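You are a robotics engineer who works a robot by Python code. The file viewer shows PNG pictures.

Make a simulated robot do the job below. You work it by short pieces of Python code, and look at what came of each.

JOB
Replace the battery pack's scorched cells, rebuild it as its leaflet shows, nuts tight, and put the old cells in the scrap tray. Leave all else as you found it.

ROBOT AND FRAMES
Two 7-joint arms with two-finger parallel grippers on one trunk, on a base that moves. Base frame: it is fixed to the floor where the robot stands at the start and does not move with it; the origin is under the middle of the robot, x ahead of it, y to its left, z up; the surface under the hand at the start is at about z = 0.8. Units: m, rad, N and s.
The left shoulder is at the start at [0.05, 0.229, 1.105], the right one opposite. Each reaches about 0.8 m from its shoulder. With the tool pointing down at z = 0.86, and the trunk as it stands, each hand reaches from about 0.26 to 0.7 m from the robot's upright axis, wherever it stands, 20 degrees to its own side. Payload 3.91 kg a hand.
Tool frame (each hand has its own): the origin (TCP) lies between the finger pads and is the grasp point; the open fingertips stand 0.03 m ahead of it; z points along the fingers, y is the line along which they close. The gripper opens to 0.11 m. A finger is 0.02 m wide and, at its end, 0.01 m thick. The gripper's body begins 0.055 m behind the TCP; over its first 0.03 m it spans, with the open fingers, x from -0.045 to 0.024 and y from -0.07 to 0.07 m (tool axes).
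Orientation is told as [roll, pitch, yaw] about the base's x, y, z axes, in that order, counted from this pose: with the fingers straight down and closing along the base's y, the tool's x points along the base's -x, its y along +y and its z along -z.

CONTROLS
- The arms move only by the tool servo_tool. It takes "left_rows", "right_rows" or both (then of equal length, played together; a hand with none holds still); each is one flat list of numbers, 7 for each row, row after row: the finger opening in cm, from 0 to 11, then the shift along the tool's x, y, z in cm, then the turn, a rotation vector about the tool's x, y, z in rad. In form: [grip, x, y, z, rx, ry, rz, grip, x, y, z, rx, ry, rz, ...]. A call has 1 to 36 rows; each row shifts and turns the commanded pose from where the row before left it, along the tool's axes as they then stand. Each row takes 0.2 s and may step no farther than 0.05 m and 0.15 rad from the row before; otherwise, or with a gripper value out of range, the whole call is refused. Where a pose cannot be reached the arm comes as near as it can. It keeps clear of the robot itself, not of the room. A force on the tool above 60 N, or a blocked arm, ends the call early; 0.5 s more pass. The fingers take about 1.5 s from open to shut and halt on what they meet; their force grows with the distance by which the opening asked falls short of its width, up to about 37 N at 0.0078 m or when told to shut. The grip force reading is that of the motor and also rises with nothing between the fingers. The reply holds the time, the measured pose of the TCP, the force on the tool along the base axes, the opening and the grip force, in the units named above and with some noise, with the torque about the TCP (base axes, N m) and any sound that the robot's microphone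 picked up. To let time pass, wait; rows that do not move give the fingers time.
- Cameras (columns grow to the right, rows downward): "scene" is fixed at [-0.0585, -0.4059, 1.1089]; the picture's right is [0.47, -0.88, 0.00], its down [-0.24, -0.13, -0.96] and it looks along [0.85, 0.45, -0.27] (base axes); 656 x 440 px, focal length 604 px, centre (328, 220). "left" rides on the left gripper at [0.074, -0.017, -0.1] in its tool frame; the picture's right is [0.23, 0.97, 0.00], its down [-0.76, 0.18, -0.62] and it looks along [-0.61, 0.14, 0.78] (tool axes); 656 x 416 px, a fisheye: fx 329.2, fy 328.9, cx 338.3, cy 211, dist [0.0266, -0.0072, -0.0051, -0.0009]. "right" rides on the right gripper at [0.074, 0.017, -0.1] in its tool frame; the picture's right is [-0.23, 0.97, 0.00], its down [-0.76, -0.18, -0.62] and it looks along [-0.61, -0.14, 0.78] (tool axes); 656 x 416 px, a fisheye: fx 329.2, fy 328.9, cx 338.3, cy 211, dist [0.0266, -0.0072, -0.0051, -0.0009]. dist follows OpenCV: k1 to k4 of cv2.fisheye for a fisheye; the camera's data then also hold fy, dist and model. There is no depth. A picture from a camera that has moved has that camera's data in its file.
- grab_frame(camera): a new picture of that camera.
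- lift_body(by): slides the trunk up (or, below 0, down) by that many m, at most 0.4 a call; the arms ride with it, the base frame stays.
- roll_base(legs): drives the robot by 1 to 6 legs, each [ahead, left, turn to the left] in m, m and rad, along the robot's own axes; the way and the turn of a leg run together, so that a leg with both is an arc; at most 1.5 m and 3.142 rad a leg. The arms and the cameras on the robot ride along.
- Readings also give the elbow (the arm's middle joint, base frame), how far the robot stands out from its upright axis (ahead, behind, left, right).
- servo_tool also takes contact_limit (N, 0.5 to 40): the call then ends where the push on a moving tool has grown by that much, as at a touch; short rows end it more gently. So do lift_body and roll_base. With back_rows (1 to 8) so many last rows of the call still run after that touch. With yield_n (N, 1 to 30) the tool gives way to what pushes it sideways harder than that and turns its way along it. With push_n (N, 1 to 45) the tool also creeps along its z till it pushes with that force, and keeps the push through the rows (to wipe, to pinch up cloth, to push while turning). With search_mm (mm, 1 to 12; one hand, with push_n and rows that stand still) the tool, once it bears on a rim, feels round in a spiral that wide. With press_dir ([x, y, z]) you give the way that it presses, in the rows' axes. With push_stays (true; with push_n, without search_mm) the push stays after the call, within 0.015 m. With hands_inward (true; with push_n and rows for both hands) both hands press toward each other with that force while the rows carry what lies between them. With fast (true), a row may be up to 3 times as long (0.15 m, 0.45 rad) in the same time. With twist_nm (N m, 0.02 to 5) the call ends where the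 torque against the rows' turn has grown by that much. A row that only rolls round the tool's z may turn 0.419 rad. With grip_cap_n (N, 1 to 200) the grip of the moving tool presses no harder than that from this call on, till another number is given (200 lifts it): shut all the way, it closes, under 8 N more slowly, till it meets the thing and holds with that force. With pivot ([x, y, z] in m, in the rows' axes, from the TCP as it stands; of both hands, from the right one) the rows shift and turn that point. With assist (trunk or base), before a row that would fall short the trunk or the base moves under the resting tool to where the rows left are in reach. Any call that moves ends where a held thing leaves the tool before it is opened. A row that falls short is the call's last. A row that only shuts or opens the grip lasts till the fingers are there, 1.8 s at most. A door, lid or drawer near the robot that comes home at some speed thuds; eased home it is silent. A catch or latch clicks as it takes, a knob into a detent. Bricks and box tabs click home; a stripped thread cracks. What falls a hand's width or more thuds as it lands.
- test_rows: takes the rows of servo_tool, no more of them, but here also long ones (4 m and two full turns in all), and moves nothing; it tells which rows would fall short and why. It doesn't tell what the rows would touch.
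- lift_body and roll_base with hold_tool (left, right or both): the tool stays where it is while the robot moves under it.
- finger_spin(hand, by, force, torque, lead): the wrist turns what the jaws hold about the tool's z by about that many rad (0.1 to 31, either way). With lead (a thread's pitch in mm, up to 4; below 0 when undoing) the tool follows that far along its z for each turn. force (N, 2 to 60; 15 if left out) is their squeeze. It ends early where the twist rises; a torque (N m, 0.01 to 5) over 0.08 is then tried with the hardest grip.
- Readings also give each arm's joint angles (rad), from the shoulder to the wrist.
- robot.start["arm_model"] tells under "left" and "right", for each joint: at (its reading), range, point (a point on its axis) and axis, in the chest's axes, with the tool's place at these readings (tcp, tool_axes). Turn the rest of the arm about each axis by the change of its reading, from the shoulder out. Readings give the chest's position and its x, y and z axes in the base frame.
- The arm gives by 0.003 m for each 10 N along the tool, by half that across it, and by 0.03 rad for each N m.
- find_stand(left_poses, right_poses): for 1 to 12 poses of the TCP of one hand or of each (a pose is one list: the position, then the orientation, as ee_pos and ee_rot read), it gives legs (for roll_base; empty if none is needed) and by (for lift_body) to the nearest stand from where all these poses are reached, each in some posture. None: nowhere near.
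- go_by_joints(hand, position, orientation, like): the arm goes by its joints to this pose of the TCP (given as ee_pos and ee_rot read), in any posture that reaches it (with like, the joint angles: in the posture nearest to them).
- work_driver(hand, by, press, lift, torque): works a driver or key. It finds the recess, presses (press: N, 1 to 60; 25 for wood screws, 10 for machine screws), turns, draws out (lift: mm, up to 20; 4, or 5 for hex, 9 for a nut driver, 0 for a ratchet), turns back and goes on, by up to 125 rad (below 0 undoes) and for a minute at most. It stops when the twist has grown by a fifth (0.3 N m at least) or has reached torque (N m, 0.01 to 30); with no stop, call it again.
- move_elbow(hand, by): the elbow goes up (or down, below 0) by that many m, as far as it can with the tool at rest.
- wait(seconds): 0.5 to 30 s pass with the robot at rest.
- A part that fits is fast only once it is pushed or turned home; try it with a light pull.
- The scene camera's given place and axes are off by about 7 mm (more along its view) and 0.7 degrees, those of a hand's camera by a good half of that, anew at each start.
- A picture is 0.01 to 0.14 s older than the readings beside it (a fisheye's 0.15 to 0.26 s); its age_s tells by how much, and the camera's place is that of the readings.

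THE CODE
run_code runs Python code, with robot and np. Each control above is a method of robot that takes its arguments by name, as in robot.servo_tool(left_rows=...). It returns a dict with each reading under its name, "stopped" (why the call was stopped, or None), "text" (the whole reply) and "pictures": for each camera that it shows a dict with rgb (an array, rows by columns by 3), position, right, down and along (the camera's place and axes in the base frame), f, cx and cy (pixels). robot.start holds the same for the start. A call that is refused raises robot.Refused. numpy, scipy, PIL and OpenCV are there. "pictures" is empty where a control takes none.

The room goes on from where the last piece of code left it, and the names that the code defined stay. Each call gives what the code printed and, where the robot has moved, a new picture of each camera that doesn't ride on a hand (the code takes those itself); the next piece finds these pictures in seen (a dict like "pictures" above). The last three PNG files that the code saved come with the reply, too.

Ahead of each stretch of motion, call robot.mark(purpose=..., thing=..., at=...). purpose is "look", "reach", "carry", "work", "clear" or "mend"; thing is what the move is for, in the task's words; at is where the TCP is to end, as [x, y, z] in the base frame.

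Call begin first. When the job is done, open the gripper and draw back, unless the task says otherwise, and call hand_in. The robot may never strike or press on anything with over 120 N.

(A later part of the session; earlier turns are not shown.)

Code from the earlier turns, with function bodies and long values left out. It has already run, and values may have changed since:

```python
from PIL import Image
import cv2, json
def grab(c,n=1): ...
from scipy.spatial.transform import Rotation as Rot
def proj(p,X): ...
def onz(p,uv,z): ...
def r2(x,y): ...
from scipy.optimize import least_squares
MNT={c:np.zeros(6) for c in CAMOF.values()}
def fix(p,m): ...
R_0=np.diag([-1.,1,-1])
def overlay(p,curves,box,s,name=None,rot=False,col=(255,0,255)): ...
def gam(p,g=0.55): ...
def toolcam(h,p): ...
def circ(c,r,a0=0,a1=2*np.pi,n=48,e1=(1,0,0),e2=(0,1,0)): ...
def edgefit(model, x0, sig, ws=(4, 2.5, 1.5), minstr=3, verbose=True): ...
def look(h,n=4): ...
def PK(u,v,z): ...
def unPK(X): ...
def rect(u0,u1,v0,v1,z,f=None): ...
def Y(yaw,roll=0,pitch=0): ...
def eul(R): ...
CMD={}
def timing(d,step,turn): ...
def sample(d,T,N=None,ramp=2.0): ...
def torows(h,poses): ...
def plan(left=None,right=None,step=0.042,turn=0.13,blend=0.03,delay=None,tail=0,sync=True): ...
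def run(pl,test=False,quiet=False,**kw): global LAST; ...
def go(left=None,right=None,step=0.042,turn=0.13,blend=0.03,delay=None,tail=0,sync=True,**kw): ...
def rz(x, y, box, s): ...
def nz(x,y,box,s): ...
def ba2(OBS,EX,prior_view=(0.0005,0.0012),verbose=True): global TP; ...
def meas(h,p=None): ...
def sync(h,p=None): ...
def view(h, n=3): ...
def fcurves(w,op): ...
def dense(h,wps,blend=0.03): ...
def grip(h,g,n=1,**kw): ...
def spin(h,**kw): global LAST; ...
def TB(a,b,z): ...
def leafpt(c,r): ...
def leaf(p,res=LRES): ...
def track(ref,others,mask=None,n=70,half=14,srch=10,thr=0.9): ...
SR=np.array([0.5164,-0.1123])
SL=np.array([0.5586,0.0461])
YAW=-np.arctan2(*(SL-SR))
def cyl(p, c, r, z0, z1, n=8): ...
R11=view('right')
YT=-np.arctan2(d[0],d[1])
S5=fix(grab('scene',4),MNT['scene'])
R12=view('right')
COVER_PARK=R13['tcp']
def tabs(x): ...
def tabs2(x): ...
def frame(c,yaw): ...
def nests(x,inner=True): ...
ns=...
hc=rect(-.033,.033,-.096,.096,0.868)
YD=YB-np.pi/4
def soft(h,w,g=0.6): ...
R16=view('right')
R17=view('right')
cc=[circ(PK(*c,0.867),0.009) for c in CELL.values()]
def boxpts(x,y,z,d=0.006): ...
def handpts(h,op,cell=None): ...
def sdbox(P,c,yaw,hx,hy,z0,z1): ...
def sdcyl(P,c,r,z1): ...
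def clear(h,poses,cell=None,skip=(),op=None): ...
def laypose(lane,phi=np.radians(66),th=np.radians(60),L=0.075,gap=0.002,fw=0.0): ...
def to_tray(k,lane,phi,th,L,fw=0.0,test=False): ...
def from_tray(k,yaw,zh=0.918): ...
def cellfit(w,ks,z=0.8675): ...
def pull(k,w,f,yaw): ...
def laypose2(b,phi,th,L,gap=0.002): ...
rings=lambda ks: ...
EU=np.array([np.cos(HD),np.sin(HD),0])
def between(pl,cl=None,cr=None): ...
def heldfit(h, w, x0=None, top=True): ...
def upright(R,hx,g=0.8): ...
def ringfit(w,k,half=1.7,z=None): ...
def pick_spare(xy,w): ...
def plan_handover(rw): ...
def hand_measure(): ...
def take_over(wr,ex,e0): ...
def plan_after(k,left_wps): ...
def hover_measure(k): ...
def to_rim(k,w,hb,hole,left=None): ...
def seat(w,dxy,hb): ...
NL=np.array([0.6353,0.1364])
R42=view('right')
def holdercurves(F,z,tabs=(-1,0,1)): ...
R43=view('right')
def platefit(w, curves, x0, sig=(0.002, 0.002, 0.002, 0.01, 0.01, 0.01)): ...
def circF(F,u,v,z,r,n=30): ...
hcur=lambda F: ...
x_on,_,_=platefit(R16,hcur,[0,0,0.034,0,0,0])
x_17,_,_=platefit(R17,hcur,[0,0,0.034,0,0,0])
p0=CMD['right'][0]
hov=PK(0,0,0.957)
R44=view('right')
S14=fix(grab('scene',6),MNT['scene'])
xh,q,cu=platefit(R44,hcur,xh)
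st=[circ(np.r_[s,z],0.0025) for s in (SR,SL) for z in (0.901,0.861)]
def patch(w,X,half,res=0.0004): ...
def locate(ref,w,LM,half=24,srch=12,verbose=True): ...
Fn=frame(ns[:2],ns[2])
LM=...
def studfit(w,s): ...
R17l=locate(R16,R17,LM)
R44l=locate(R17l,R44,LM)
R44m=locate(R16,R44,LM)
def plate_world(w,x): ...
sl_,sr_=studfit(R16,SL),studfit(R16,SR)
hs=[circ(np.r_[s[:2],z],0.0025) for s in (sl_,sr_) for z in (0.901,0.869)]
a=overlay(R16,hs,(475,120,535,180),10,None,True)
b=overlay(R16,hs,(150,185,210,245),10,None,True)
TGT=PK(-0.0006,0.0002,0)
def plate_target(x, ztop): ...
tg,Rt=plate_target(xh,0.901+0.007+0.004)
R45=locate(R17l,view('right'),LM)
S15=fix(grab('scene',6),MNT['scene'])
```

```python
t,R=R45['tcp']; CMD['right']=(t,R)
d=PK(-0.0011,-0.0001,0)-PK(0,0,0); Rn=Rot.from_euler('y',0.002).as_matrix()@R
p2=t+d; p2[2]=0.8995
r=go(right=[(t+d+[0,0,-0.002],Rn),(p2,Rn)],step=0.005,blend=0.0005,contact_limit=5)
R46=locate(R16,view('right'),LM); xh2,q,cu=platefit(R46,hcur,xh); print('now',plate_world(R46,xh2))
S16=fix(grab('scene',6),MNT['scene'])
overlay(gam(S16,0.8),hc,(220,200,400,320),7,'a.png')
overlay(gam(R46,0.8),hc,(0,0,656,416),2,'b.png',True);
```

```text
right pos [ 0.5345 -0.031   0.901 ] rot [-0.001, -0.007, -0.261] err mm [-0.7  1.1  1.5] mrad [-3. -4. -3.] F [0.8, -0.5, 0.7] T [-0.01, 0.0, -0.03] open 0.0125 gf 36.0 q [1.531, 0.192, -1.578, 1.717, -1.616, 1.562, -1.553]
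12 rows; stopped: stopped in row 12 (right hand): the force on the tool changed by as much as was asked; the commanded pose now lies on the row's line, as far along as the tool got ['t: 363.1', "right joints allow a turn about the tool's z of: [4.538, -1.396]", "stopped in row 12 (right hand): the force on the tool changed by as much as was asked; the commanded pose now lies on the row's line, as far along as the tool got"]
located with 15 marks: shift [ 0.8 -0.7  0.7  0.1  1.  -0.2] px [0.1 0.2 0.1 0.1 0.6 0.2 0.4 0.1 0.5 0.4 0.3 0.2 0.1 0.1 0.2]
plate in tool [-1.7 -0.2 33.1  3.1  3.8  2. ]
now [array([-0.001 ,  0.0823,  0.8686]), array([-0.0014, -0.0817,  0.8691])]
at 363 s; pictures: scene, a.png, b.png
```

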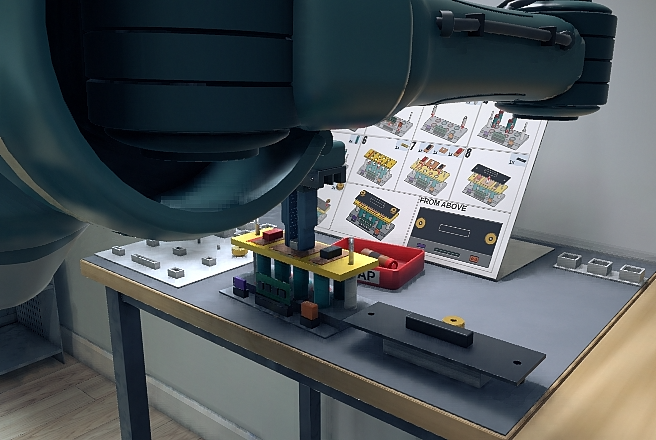

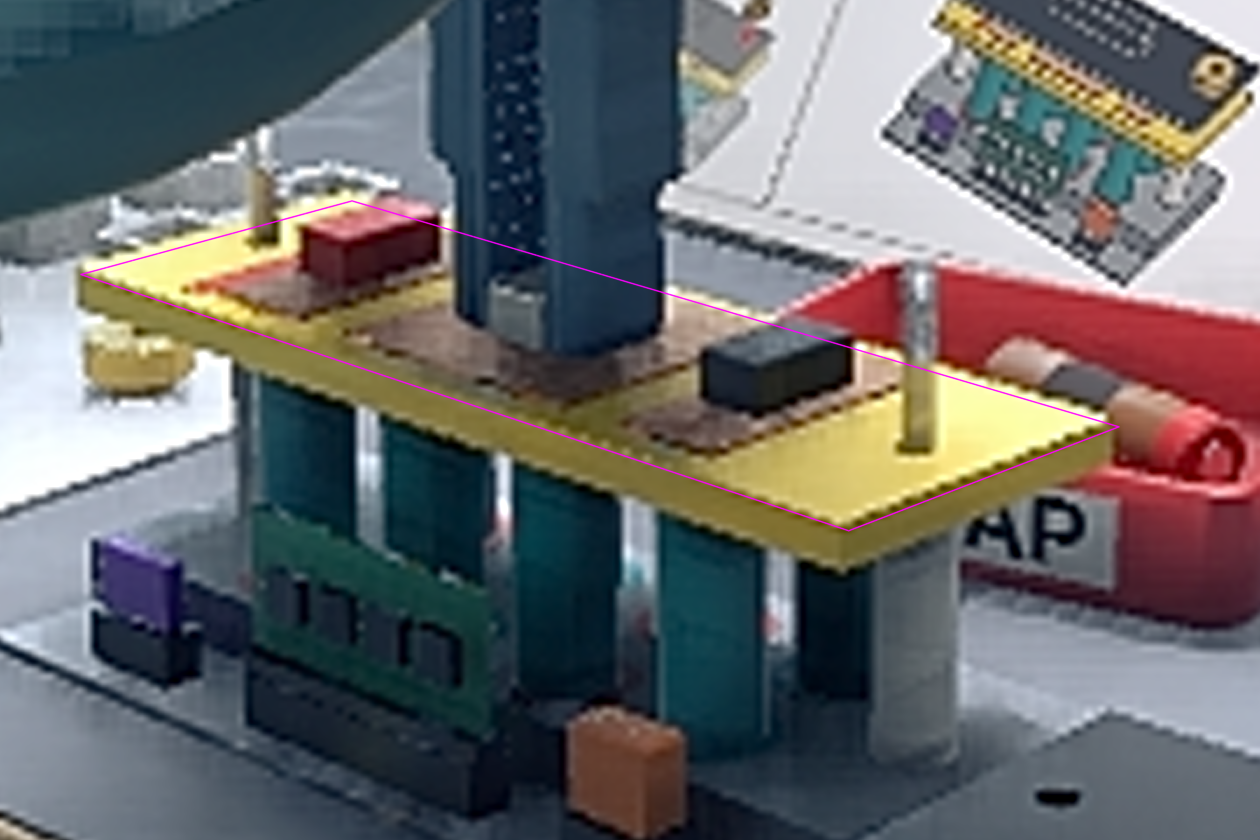

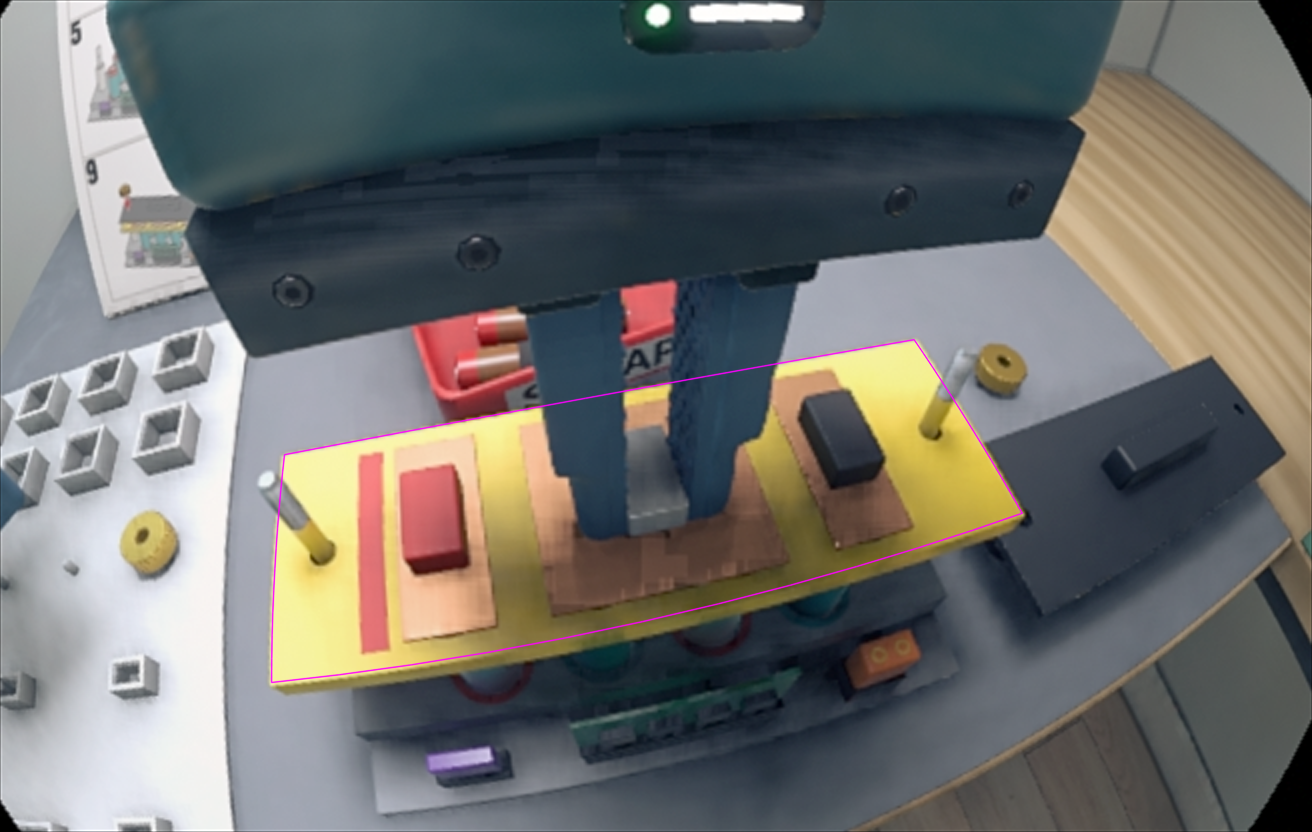

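```python
CMD['right']=R46['tcp']
robot.mark(purpose='clear',thing='cell holder with bus bars',at=[float(a) for a in CMD['right'][0]+[0,0,0.06]])
grip('right',2.9,1,quiet=True)
p0=CMD['right'][0]; cp,cR=COVER_PARK; print(cp)
pl=plan(right=[(p0+[0,0,0.058],None,2.9),(np.r_[cp[:2]+[0.003,0.01],0.955],Y(YT),8.6),(np.r_[cp[:2],0.892],Y(YT),8.6)],blend=0.02,tail=2)
clear('right',pl['right'])
robot.mark(purpose='reach',thing='cover',at=[float(a) for a in cp])
run(pl)
R47=view('right'); S17=fix(grab('scene',8),MNT['scene'])
def covercurves(F,z): return rect(-.0056,.0056,-.0342,.0342,z+0.014,F)+rect(-.0325,.0325,-.0955,.0955,z,F)+[circF(F,0,s*0.082,z,0.0035) for s in (1,-1)]
cq=edgefit(lambda x:[(R47,c) for c in covercurves(frame(x[:2],x[2]),0.8285)],[cp[0],cp[1],YT],[.003,.003,.02],ws=(3,2,1.2)); print(R47['tcp'][0])
a=overlay(gam(S5,0.8),[],(222,215,392,335),3.9); b=overlay(gam(S17,0.8),[],(222,215,392,335),3.9); Image.fromarray(np.hstack([a,b])).save('a.png')
overlay(gam(R47,0.7),covercurves(frame(cq[:2],cq[2]),0.8285),(0,0,656,416),2,'b.png',True);
```

```text
[ 0.46851831 -0.23292484  0.86325863]
right clear mm {'table': 62, 'leaflet': 224, 'tray': 90, 'cells': 14, 'studs': 26, 'board': 49, 'holder': 111, 'cover': 19}
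right pos [ 0.4667 -0.2338  0.8917] rot [0.005, 0.006, -0.189] err mm [-1.8 -0.9 -0.3] mrad [6. 5. 9.] F [0.5, 0.1, -0.3] T [-0.03, 0.03, 0.02] open 0.0865 gf 0.0 q [1.475, 0.908, -1.548, 2.166, -1.642, 1.555, -1.892]
12 rows; stopped: None ['t: 366.1', "right joints allow a turn about the tool's z of: [4.887, -1.047]"]
fit [ 0.4674 -0.2332 -0.1982] med px [0.31, 0.83, 0.58, 0.37, 0.21, 0.36, 0.19, 0.37, 0.2, 0.17]
[ 0.4671014  -0.23399476  0.89184719]
at 366 s; pictures: scene, a.png, b.png
```

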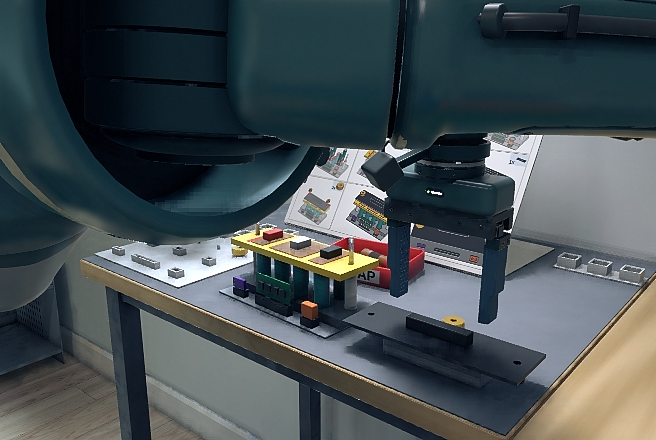

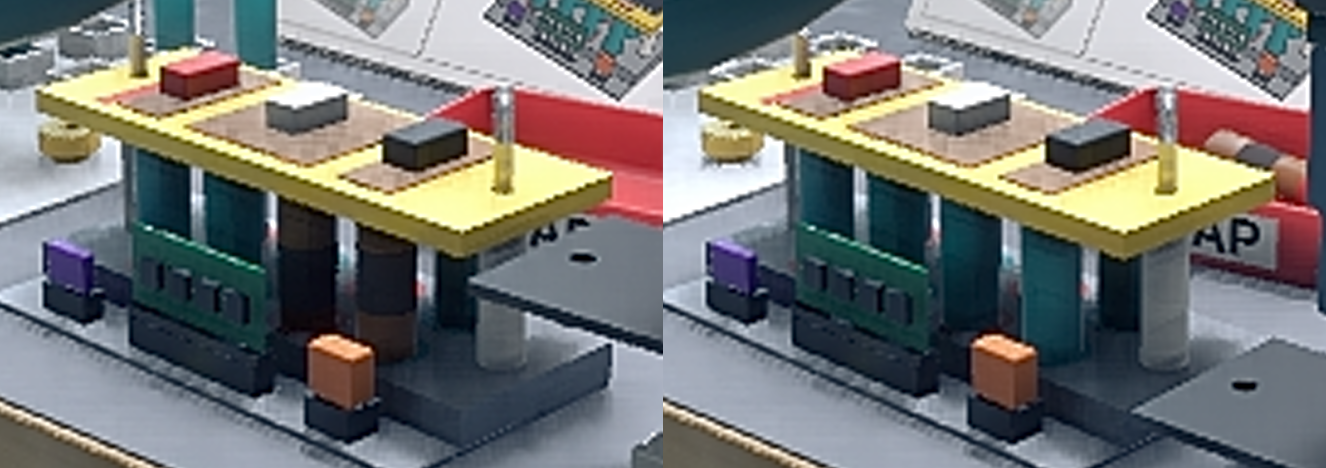

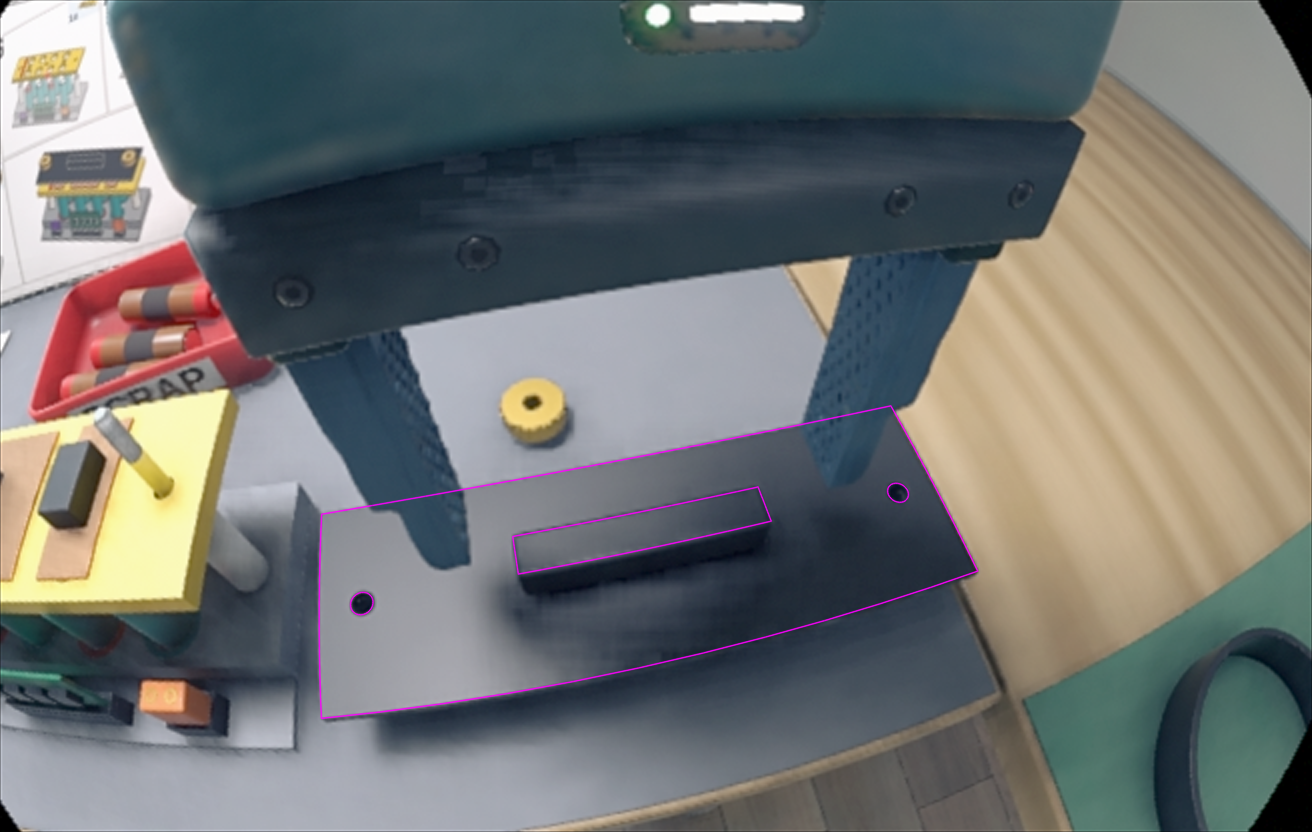

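```python
soft('right',R47,0.8)
go(right=[([0.4678,-0.2332,0.8622],Y(YT))],step=0.014)
grip('right',0,1)
R48=view('right'); soft('right',R48,0.5); print(R48['tcp'][0],eul(R48['tcp'][1]))
ccur=lambda F:rect(-.0325,.0325,-.0957,.0957,0,F)+[circF(F,0,s*0.082,0,0.0036) for s in (1,-1)]+[rect(-.0056,.0056,-.03,.03,0.014,F)[i] for i in (1,3)]
xc_on,_,_=platefit(R11,ccur,[0,0,0.034,0,0,0]); xc12,_,_=platefit(R12,ccur,[0,0,0.034,0,0,0])
R11l=locate(R16,R11,LM); print('cover seated before',plate_world(R11l,xc12))
p0=CMD['right'][0]
robot.mark(purpose='carry',thing='cover',at=[float(a) for a in PK(0,0,0.921)])
go(right=[(np.r_[p0[:2],0.985],None,0),(PK(0,-0.005,0.985),Y(YAW)),(PK(0,0,0.962),Y(YAW))],blend=0.03,step=0.036,tail=2)
R49=locate(R17l,view('right'),LM[:14]); xc,q,cu=platefit(R49,ccur,xc12); print('now',plate_world(R49,xc),eul(R49['tcp'][1]))
S18=fix(grab('scene',6),MNT['scene'])
overlay(gam(q,0.7),cu,(0,0,656,416),2,'a.png',True)
overlay(gam(S18,0.8),st,(280,170,400,270),8,'b.png');
```

```text
right pos [ 0.4703 -0.2326  0.862 ] rot [-0.002, 0.001, -0.198] err mm [ 2.5  0.6 -0.2] mrad [-2.  1. -0.] F [-0.1, -0.6, 0.5] T [-0.02, 0.02, -0.01] open 0.0865 gf 0.1 q [1.419, 0.888, -1.587, 2.143, -1.724, 1.511, -1.881]
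4 rows; stopped: None ['t: 367.4', "right joints allow a turn about the tool's z of: [4.887, -1.047]"]
right pos [ 0.4704 -0.2326  0.8619] rot [-0.002, 0.001, -0.198] err mm [ 2.6  0.6 -0.3] mrad [-2.  1. -0.] F [-0.1, -0.4, -0.9] T [-0.01, -0.01, -0.01] open 0.069 gf 37.1 q [1.417, 0.888, -1.587, 2.142, -1.724, 1.511, -1.881]
1 rows; stopped: None ['t: 368.4', "right joints allow a turn about the tool's z of: [4.887, -1.047]"]
[ 0.47063594 -0.23263695  0.86167388] [-0.00179115  0.00036422 -0.1987093 ]
plate in tool [ 0.5 -0.5 34.7 -5.9 -4.2  0.6]
plate in tool [ 0.4 -0.2 34.9 -2.1 -5.4 -0.2]
located with 10 marks: shift [-0.3  0.3  0.4  0.1  0.3 -1.2] px [0.2 0.3 0.1 0.1 0.2 0.1 0.2 0.2 0.8 0.5]
cover seated before [array([-4.000e-04,  8.190e-02,  8.866e-01]), array([-4.000e-04, -8.210e-02,  8.865e-01])]
right pos [ 0.5392 -0.0319  0.9618] rot [0.003, 0.002, -0.259] err mm [ 1.7  1.2 -0.2] mrad [3. 1. 1.] F [-0.8, -0.5, -0.3] T [0.0, -0.01, 0.02] open 0.069 gf 37.1 q [1.632, 0.187, -1.497, 1.691, -1.499, 1.646, -1.571]
14 rows; stopped: None ['t: 371.3', "right joints allow a turn about the tool's z of: [4.538, -1.396]"]
located with 8 marks: shift [-0.3 -0.2  0.1 -0.1  0.2 -1. ] px [0.1 0.2 0.2 0.2 0.1 0.2 0.  1.1]
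plate in tool [ 2.7 -0.3 33.9 -3.1 -4.  -1.6]
now [array([-0.0021,  0.0825,  0.9292]), array([-0.0019, -0.0815,  0.9284])] [ 0.00173782  0.00131317 -0.26056164]
at 371 s; pictures: scene, a.png, b.png
```

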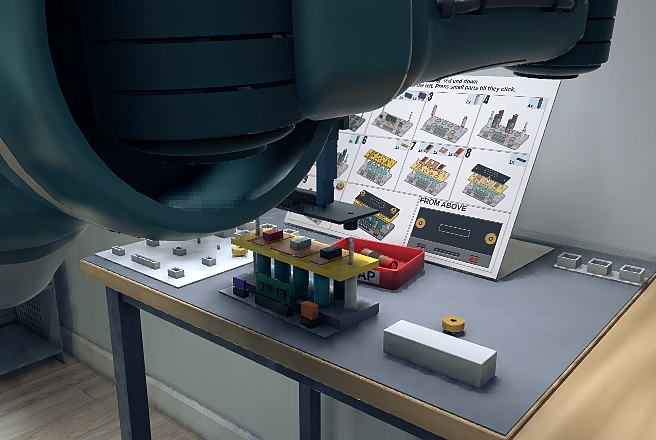

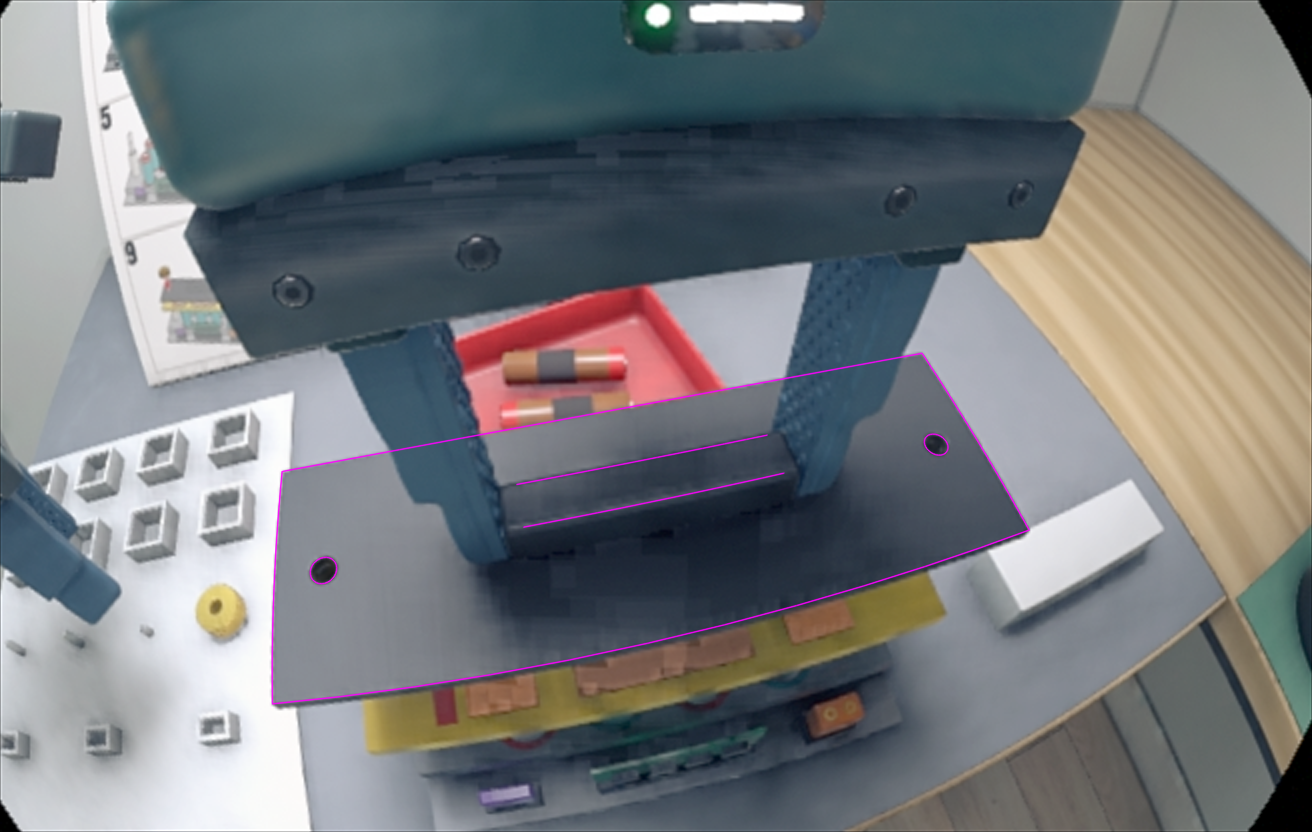

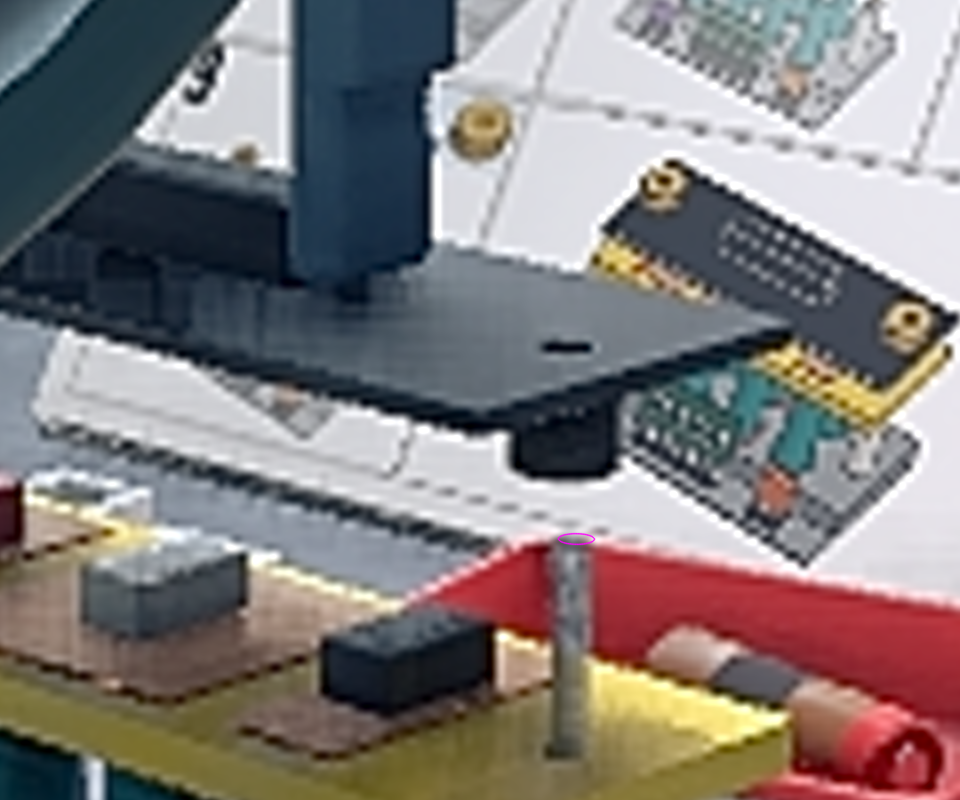

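```python
t,R=R49['tcp']; soft('right',R49,0.6)
d=PK(0.0013,-0.0004,0)-PK(0,0,0)
go(right=[(t+d+[0,0,-0.0065],Rot.from_euler('x',-0.002).as_matrix()@R)],step=0.005,tail=1)
R50=locate(R49,view('right'),LM[:14]); print('now',plate_world(R50,xc),eul(R50['tcp'][1]))
S18=fix(grab('scene',6),MNT['scene'])
overlay(gam(S18,0.8),[],(325,205,380,265),12,'b.png');
```

```text
right pos [ 0.538  -0.0339  0.9564] rot [0.005, 0.002, -0.259] err mm [-1.6 -0.6  0.2] mrad [ 5. -0.  2.] F [0.2, 0.3, -0.7] T [-0.01, -0.01, -0.01] open 0.069 gf 36.3 q [1.621, 0.19, -1.506, 1.693, -1.511, 1.635, -1.574]
4 rows; stopped: None ['t: 372.2', "right joints allow a turn about the tool's z of: [4.538, -1.396]"]
located with 11 marks: shift [ 0.7  0.3  0.8  0.  -0.2 -0.8] px [0.1 0.1 0.1 0.  0.  0.1 0.1 0.5 0.2 0.2 0.2]
now [array([-0.0012,  0.0815,  0.9245]), array([-0.001 , -0.0825,  0.9234])] [ 0.00388679  0.00111473 -0.26049715]
at 372 s; pictures: scene, b.png
```

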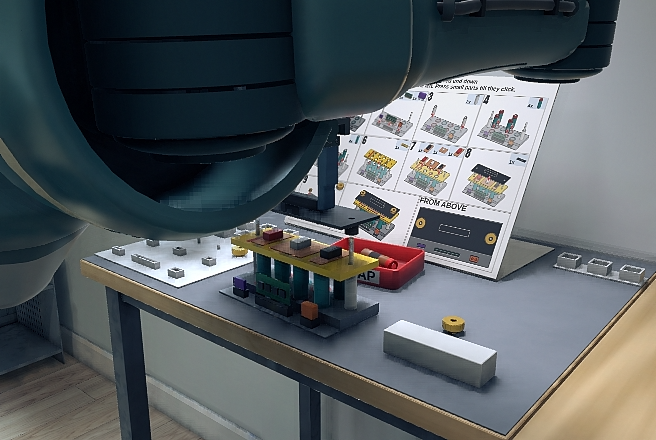

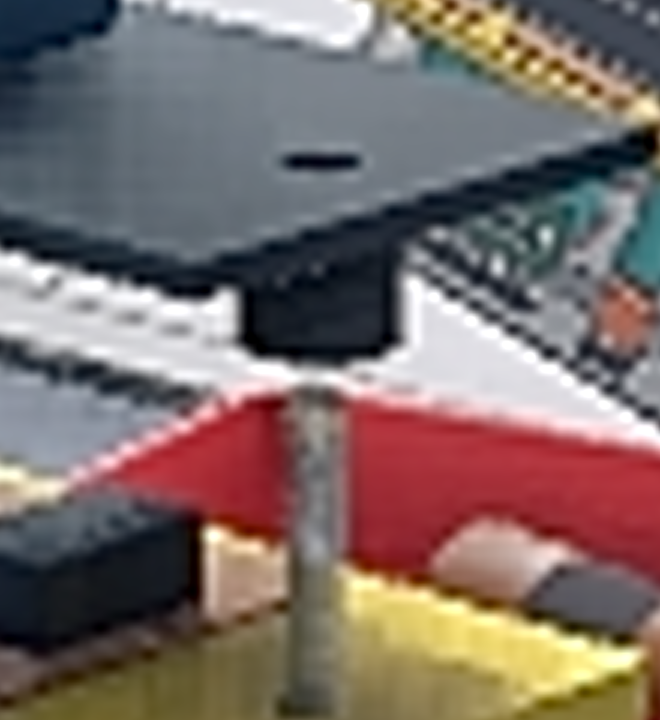

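```python
t,R=R50['tcp']; CMD['right']=(t,R)
d=PK(0.0004,0.0006,0)-PK(0,0,0); Rn=Rot.from_rotvec(-0.004*EU).as_matrix()@R
p2=t+d; p2[2]=0.918
r=go(right=[(t+d+[0,0,-0.002],Rn),(p2,Rn)],step=0.005,blend=0.0005,contact_limit=5)
R51=locate(R11l,view('right'),LM[:14]); xc2,q,cu=platefit(R51,ccur,xc); print('now',plate_world(R51,xc2))
S19=fix(grab('scene',6),MNT['scene'])
cv=rect(-.0325,.0325,-.0955,.0955,0.887)
overlay(gam(S19,0.8),cv,(220,200,400,320),7,'a.png')
overlay(gam(R51,0.7),cv,(0,0,656,416),2,'b.png',True);
```

```text
right pos [ 0.5396 -0.0342  0.9208] rot [-0.001, -0.005, -0.26] err mm [ 0.1 -0.8  2.8] mrad [-2. -5.  0.] F [0.2, -0.8, 1.6] T [0.06, 0.03, 0.0] open 0.069 gf 36.8 q [1.567, 0.19, -1.559, 1.7, -1.578, 1.585, -1.569]
10 rows; stopped: stopped in row 10 (right hand): the force on the tool changed by as much as was asked; the commanded pose now lies on the row's line, as far along as the tool got ['t: 374.8', "right joints allow a turn about the tool's z of: [4.538, -1.396]", "stopped in row 10 (right hand): the force on the tool changed by as much as was asked; the commanded pose now lies on the row's line, as far along as the tool got"]
located with 10 marks: shift [ 0.1  0.3  0.1 -0.6  0.8  0.2] px [0.  0.1 0.2 0.1 0.1 0.6 0.3 1.7 0.1 0.1]
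plate in tool [ 2.9 -0.4 33.7 -4.4 -4.5 -3.6]
now [array([-0.0011,  0.0817,  0.8868]), array([-5.000e-04, -8.230e-02,  8.864e-01])]
at 375 s; pictures: scene, a.png, b.png
```

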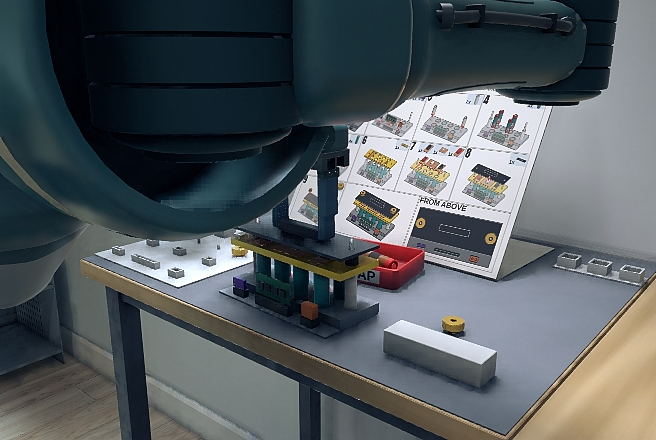

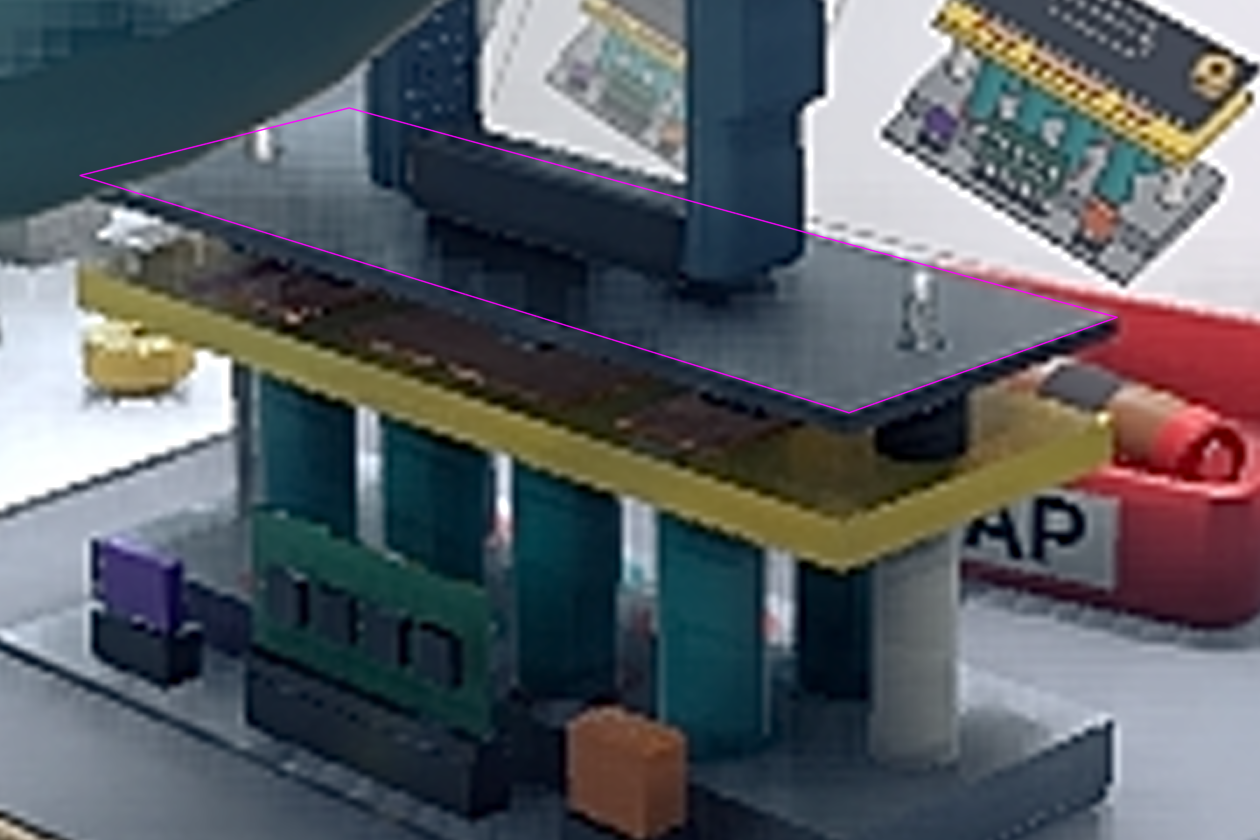

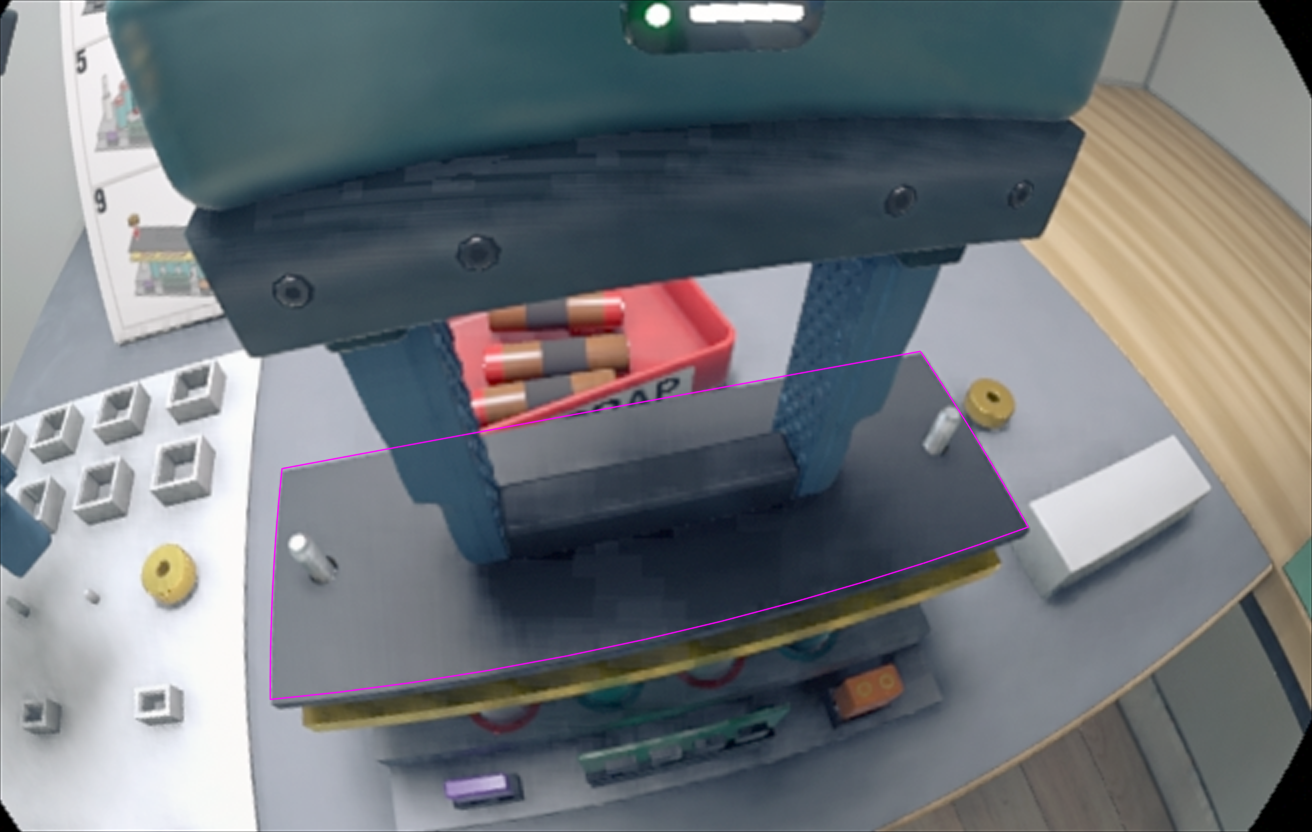

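```python
CMD['right']=R51['tcp']
robot.mark(purpose='clear',thing='cover',at=[float(a) for a in CMD['right'][0]+[0,0,0.04]])
grip('right',8.2,1,quiet=True)
p0=CMD['right'][0]; NR=np.array([0.548,-0.2251])
pl=plan(right=[(p0+[0,0,0.04],None,8.2),(np.r_[NR+[0,0.01],0.955],Y(YAW),4.0),(np.r_[NR,0.862],Y(YAW),4.0)],
        left=[(np.r_[NL,0.885],Y(YD),3.8),(np.r_[NL,0.864],Y(YD),3.8)],blend=0.02,delay={'left':4},tail=2)
between(pl)
robot.mark(purpose='reach',thing='nuts',at=[float(NR[0]),float(NR[1]),0.832])
run(pl)
R52=view('right'); L31=view('left')
def nutfit(w,xy,z):
    ca=np.arctan2(*(w['position'][:2]-xy)[::-1])
    x=edgefit(lambda x:[(w,circ([x[0],x[1],z],0.012,ca+1.2,ca+2*np.pi-1.2)),(w,circ([x[0],x[1],z-0.008],0.012,ca-1.0,ca+1.0,20))],xy,[.003,.003],ws=(5,3,1.5))
    return x,[circ([x[0],x[1],z],0.012),circ([x[0],x[1],z-0.008],0.012)]
xr,c1=nutfit(R52,NR,0.812); xl,c2=nutfit(L31,NL,0.8143); print(R52['tcp'][0],L31['tcp'][0])
a=overlay(R52,c1,(280,90,390,200),6,None,True); b=overlay(L31,c2,(280,90,390,200),6,None,True); Image.fromarray(np.hstack([a,b])).save('a.png')
```

```text
between mm [ 81.  92. 133. 171. 204. 228. 218. 219. 220. 220. 220.]
left pos [0.6341 0.1382 0.8656] rot [0.001, 0.0, 2.098] err mm [-1.2  1.8  1.6] mrad [-1.  1.  2.] F [0.4, 0.2, 0.5] T [-0.01, -0.01, -0.03] open 0.0378 gf 0.1 q [1.239, 0.836, -1.309, 1.803, -1.78, 1.632, 0.084]
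right pos [ 0.548  -0.2242  0.8636] rot [-0.004, -0.002, -0.26] err mm [0.  0.9 1.6] mrad [-4. -1.  0.] F [0.8, 0.1, -0.1] T [-0.03, 0.04, 0.01] open 0.0402 gf 0.1 q [1.436, 0.712, -1.574, 1.831, -1.695, 1.511, -1.958]
11 rows; stopped: None ['t: 377.7', "left joints allow a turn about the tool's z of: [2.967, -2.967]", "right joints allow a turn about the tool's z of: [4.887, -1.047]"]
fit [ 0.5476 -0.2237] med px [0.25, 0.57]
fit [0.6345 0.1363] med px [0.3, 0.1]
[ 0.54885156 -0.2240517   0.86424707] [0.63391187 0.1376233  0.86535028]
at 378 s; pictures: scene, a.png
```

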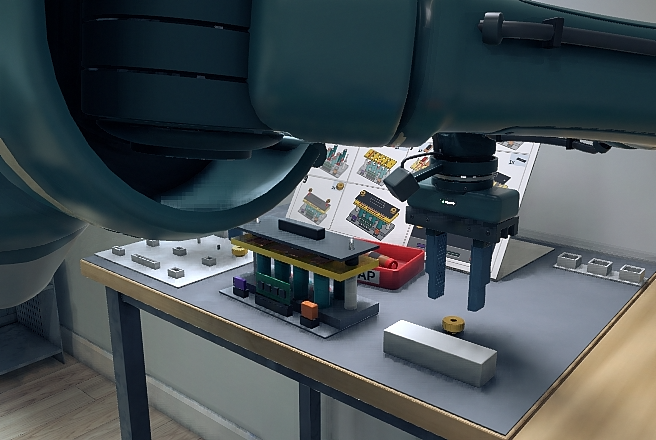

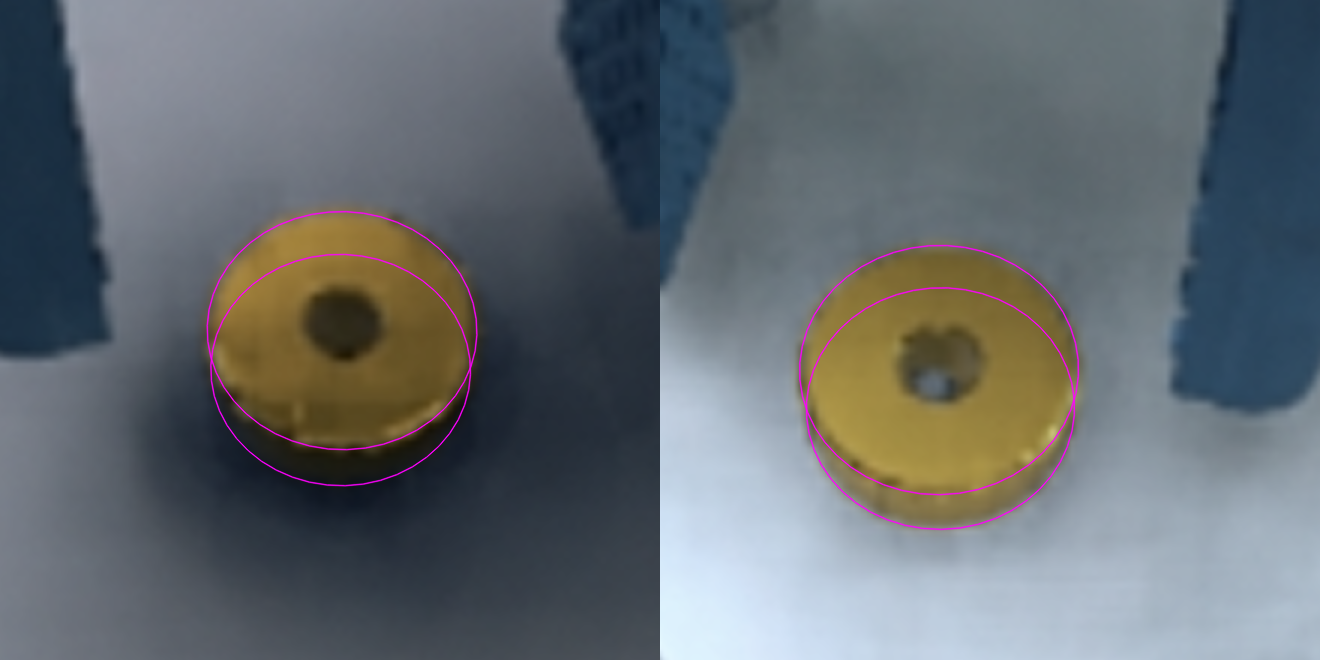

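```python
soft('right',R52,0.5); soft('left',L31,0.5)
go(right=[(np.r_[xr,0.8325],Y(YAW))],left=[(np.r_[xl,0.8348],Y(YD))],step=0.012,tail=1)
R53=view('right'); L32=view('left')
xr2,c1=nutfit(R53,xr,0.812); xl2,c2=nutfit(L32,xl,0.8143)
for w,x,z in ((R53,xr2,0.812),(L32,xl2,0.8143)):
    t,R=w['tcp']; print('nut in tool',(R.T@(np.r_[x,z]-t)*1e3).round(1),eul(R).round(4))
a=overlay(R53,c1,(280,100,390,210),6,None,True); b=overlay(L32,c2,(280,100,390,210),6,None,True); Image.fromarray(np.hstack([a,b])).save('a.png')
```

```text
left pos [0.6335 0.1378 0.8363] rot [0.001, 0.0, 2.098] err mm [-1.   1.5  1.5] mrad [-1.  1.  2.] F [0.0, 0.8, 0.2] T [0.0, 0.01, -0.02] open 0.0378 gf 0.1 q [1.194, 0.826, -1.333, 1.78, -1.826, 1.58, 0.077]
right pos [ 0.5472 -0.2254  0.8315] rot [0.005, 0.006, -0.26] err mm [-0.4 -1.7 -1. ] mrad [6. 5. 0.] F [0.0, -0.3, 0.3] T [-0.03, -0.02, 0.0] open 0.0402 gf 0.0 q [1.4, 0.707, -1.627, 1.808, -1.731, 1.438, -1.963]
6 rows; stopped: None ['t: 379.1', "left joints allow a turn about the tool's z of: [2.967, -2.967]", "right joints allow a turn about the tool's z of: [5.236, -1.047]"]
fit [ 0.5469 -0.2256] med px [0.26, 0.59]
fit [0.6349 0.136 ] med px [0.27, 0.3]
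nut in tool [ 0.7  0.1 19.6] [ 0.004   0.0052 -0.2603]
nut in tool [ 1.5 -1.1 22. ] [1.5000e-03 0.0000e+00 2.0985e+00]
at 379 s; pictures: scene, a.png
```

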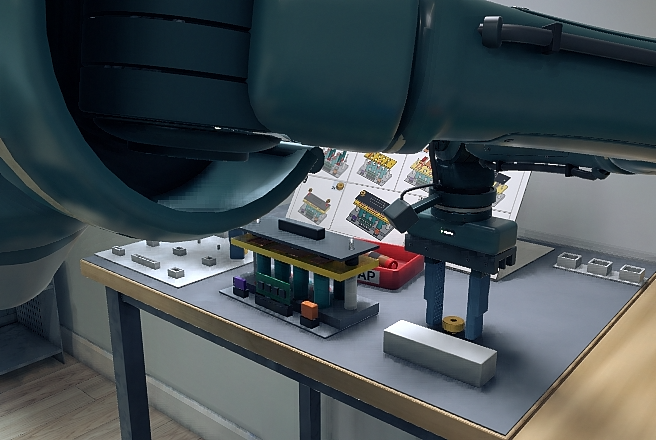

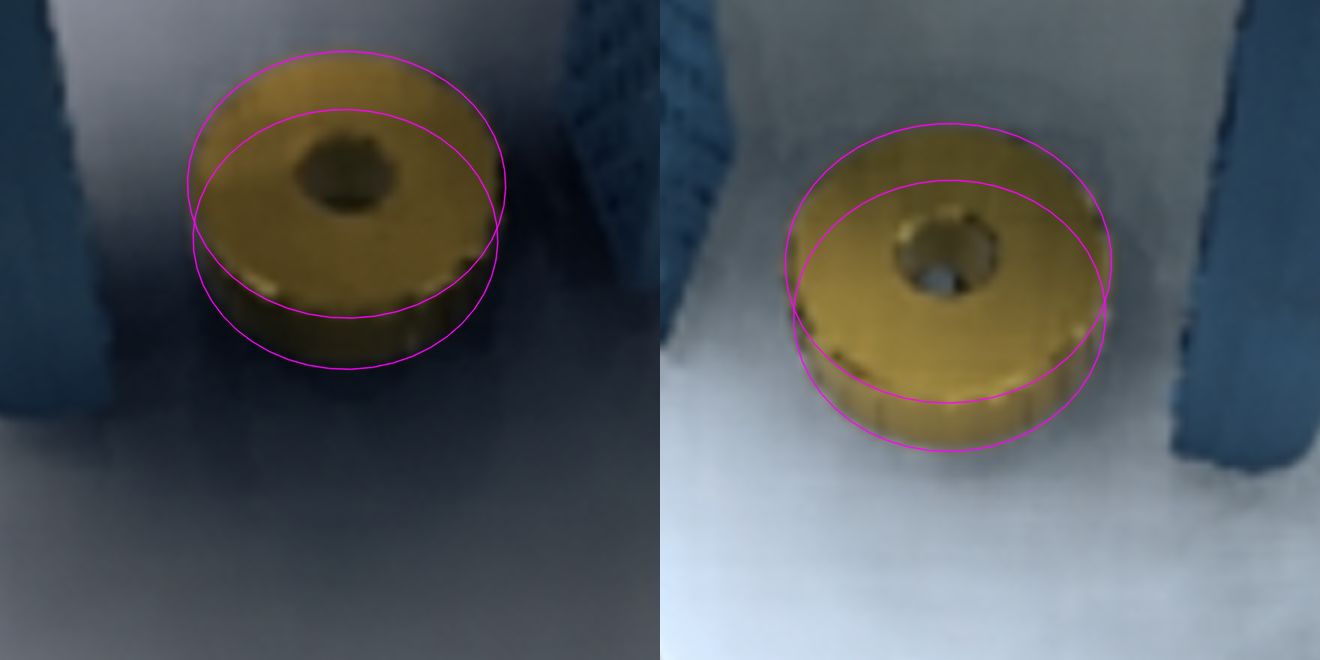

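```python
CMD['left']=L32['tcp']; soft('right',R53,0.7)
tl=np.r_[xl2,0.8345]
pl=plan(left=[(tl,Y(YD),3.8)],step=0.002); pl['right']=[(*CMD['right'],4.0)]*len(pl['left'])
for h in pl: pl[h]=pl[h]+[(pl[h][-1][0],pl[h][-1][1],0)]
run(pl)
L33=view('left'); R54=view('right')
def heldnut(h,w,z0=0.02):
    q=fix(toolcam(h,w),MNT[h]); cur=lambda x:[circ([x[0],x[1],x[2]],0.012,np.pi-0.95,np.pi+0.95,20),circ([x[0],x[1],x[2]+0.008],0.012,-0.85,0.85,20),circ([x[0],x[1],x[2]],0.0036)]
    x=edgefit(lambda x:[(q,c) for c in cur(x)],[0,0,z0],[.002,.0004,.0007],ws=(3,2,1.2)); return x,q,cur(x)
nL,q1,c1=heldnut('left',L33,L33['tcp'][0][2]-0.8143); nR,q2,c2=heldnut('right',R54,R54['tcp'][0][2]-0.812)
p0=CMD['left'][0]
robot.mark(purpose='carry',thing='left nut',at=[float(SL[0]),float(SL[1]),0.925])
go(left=[(np.r_[p0[:2],0.9],None,0),(np.r_[SL+[0.035,0.04],0.968],Y(YD)),(np.r_[SL,0.968],Y(YD)),(np.r_[SL,0.955],Y(YD))],blend=0.025,tail=2)
L34=view('left'); print(L34['tcp'][0],eul(L34['tcp'][1]))
a=overlay(gam(q1,0.8),c1,(280,100,390,210),6,None,True); b=overlay(gam(q2,0.8),c2,(280,100,390,210),6,None,True); Image.fromarray(np.hstack([a,b])).save('a.png')
overlay(gam(L34,0.7),cv+[circ(np.r_[SL,z],0.003) for z in (0.901,0.887)],(230,50,450,220),5.5,'b.png',True);
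```

```text
left pos [0.6358 0.1355 0.8337] rot [0.004, 0.0, 2.089] err mm [ 0.9 -0.5 -0.8] mrad [-2.  3. -7.] F [-0.8, -0.5, 1.0] T [-0.05, -0.01, -0.01] open 0.0231 gf 37.5 q [1.19, 0.819, -1.337, 1.768, -1.829, 1.573, 0.063]
right pos [ 0.5472 -0.2253  0.8315] rot [0.005, 0.006, -0.26] err mm [-0.4 -0.  -0.3] mrad [3. 2. 0.] F [-0.1, 0.4, -0.5] T [0.0, 0.0, -0.01] open 0.0222 gf 37.4 q [1.4, 0.705, -1.627, 1.808, -1.731, 1.44, -1.963]
4 rows; stopped: None ['t: 380.3', "left joints allow a turn about the tool's z of: [2.967, -2.967]", "right joints allow a turn about the tool's z of: [5.236, -1.047]"]
fit [-0.002   0.0002  0.02  ] med px [0.27, 0.1, 0.32]
fit [ 0.0001 -0.0004  0.0202] med px [0.19, 0.18, 0.2]
left pos [0.5582 0.0482 0.9543] rot [0.004, 0.0, 2.089] err mm [-0.4  2.1 -0.7] mrad [-2.  3. -7.] F [0.0, 0.4, -0.5] T [0.01, 0.0, 0.0] open 0.0231 gf 36.6 q [1.496, 0.634, -1.372, 1.972, -1.564, 1.735, 0.478]
9 rows; stopped: None ['t: 382.2', "left joints allow a turn about the tool's z of: [3.491, -2.443]"]
[0.5587207  0.04756869 0.95431845] [3.49496250e-03 7.88815769e-04 2.09053734e+00]
at 382 s; pictures: scene, a.png, b.png
```

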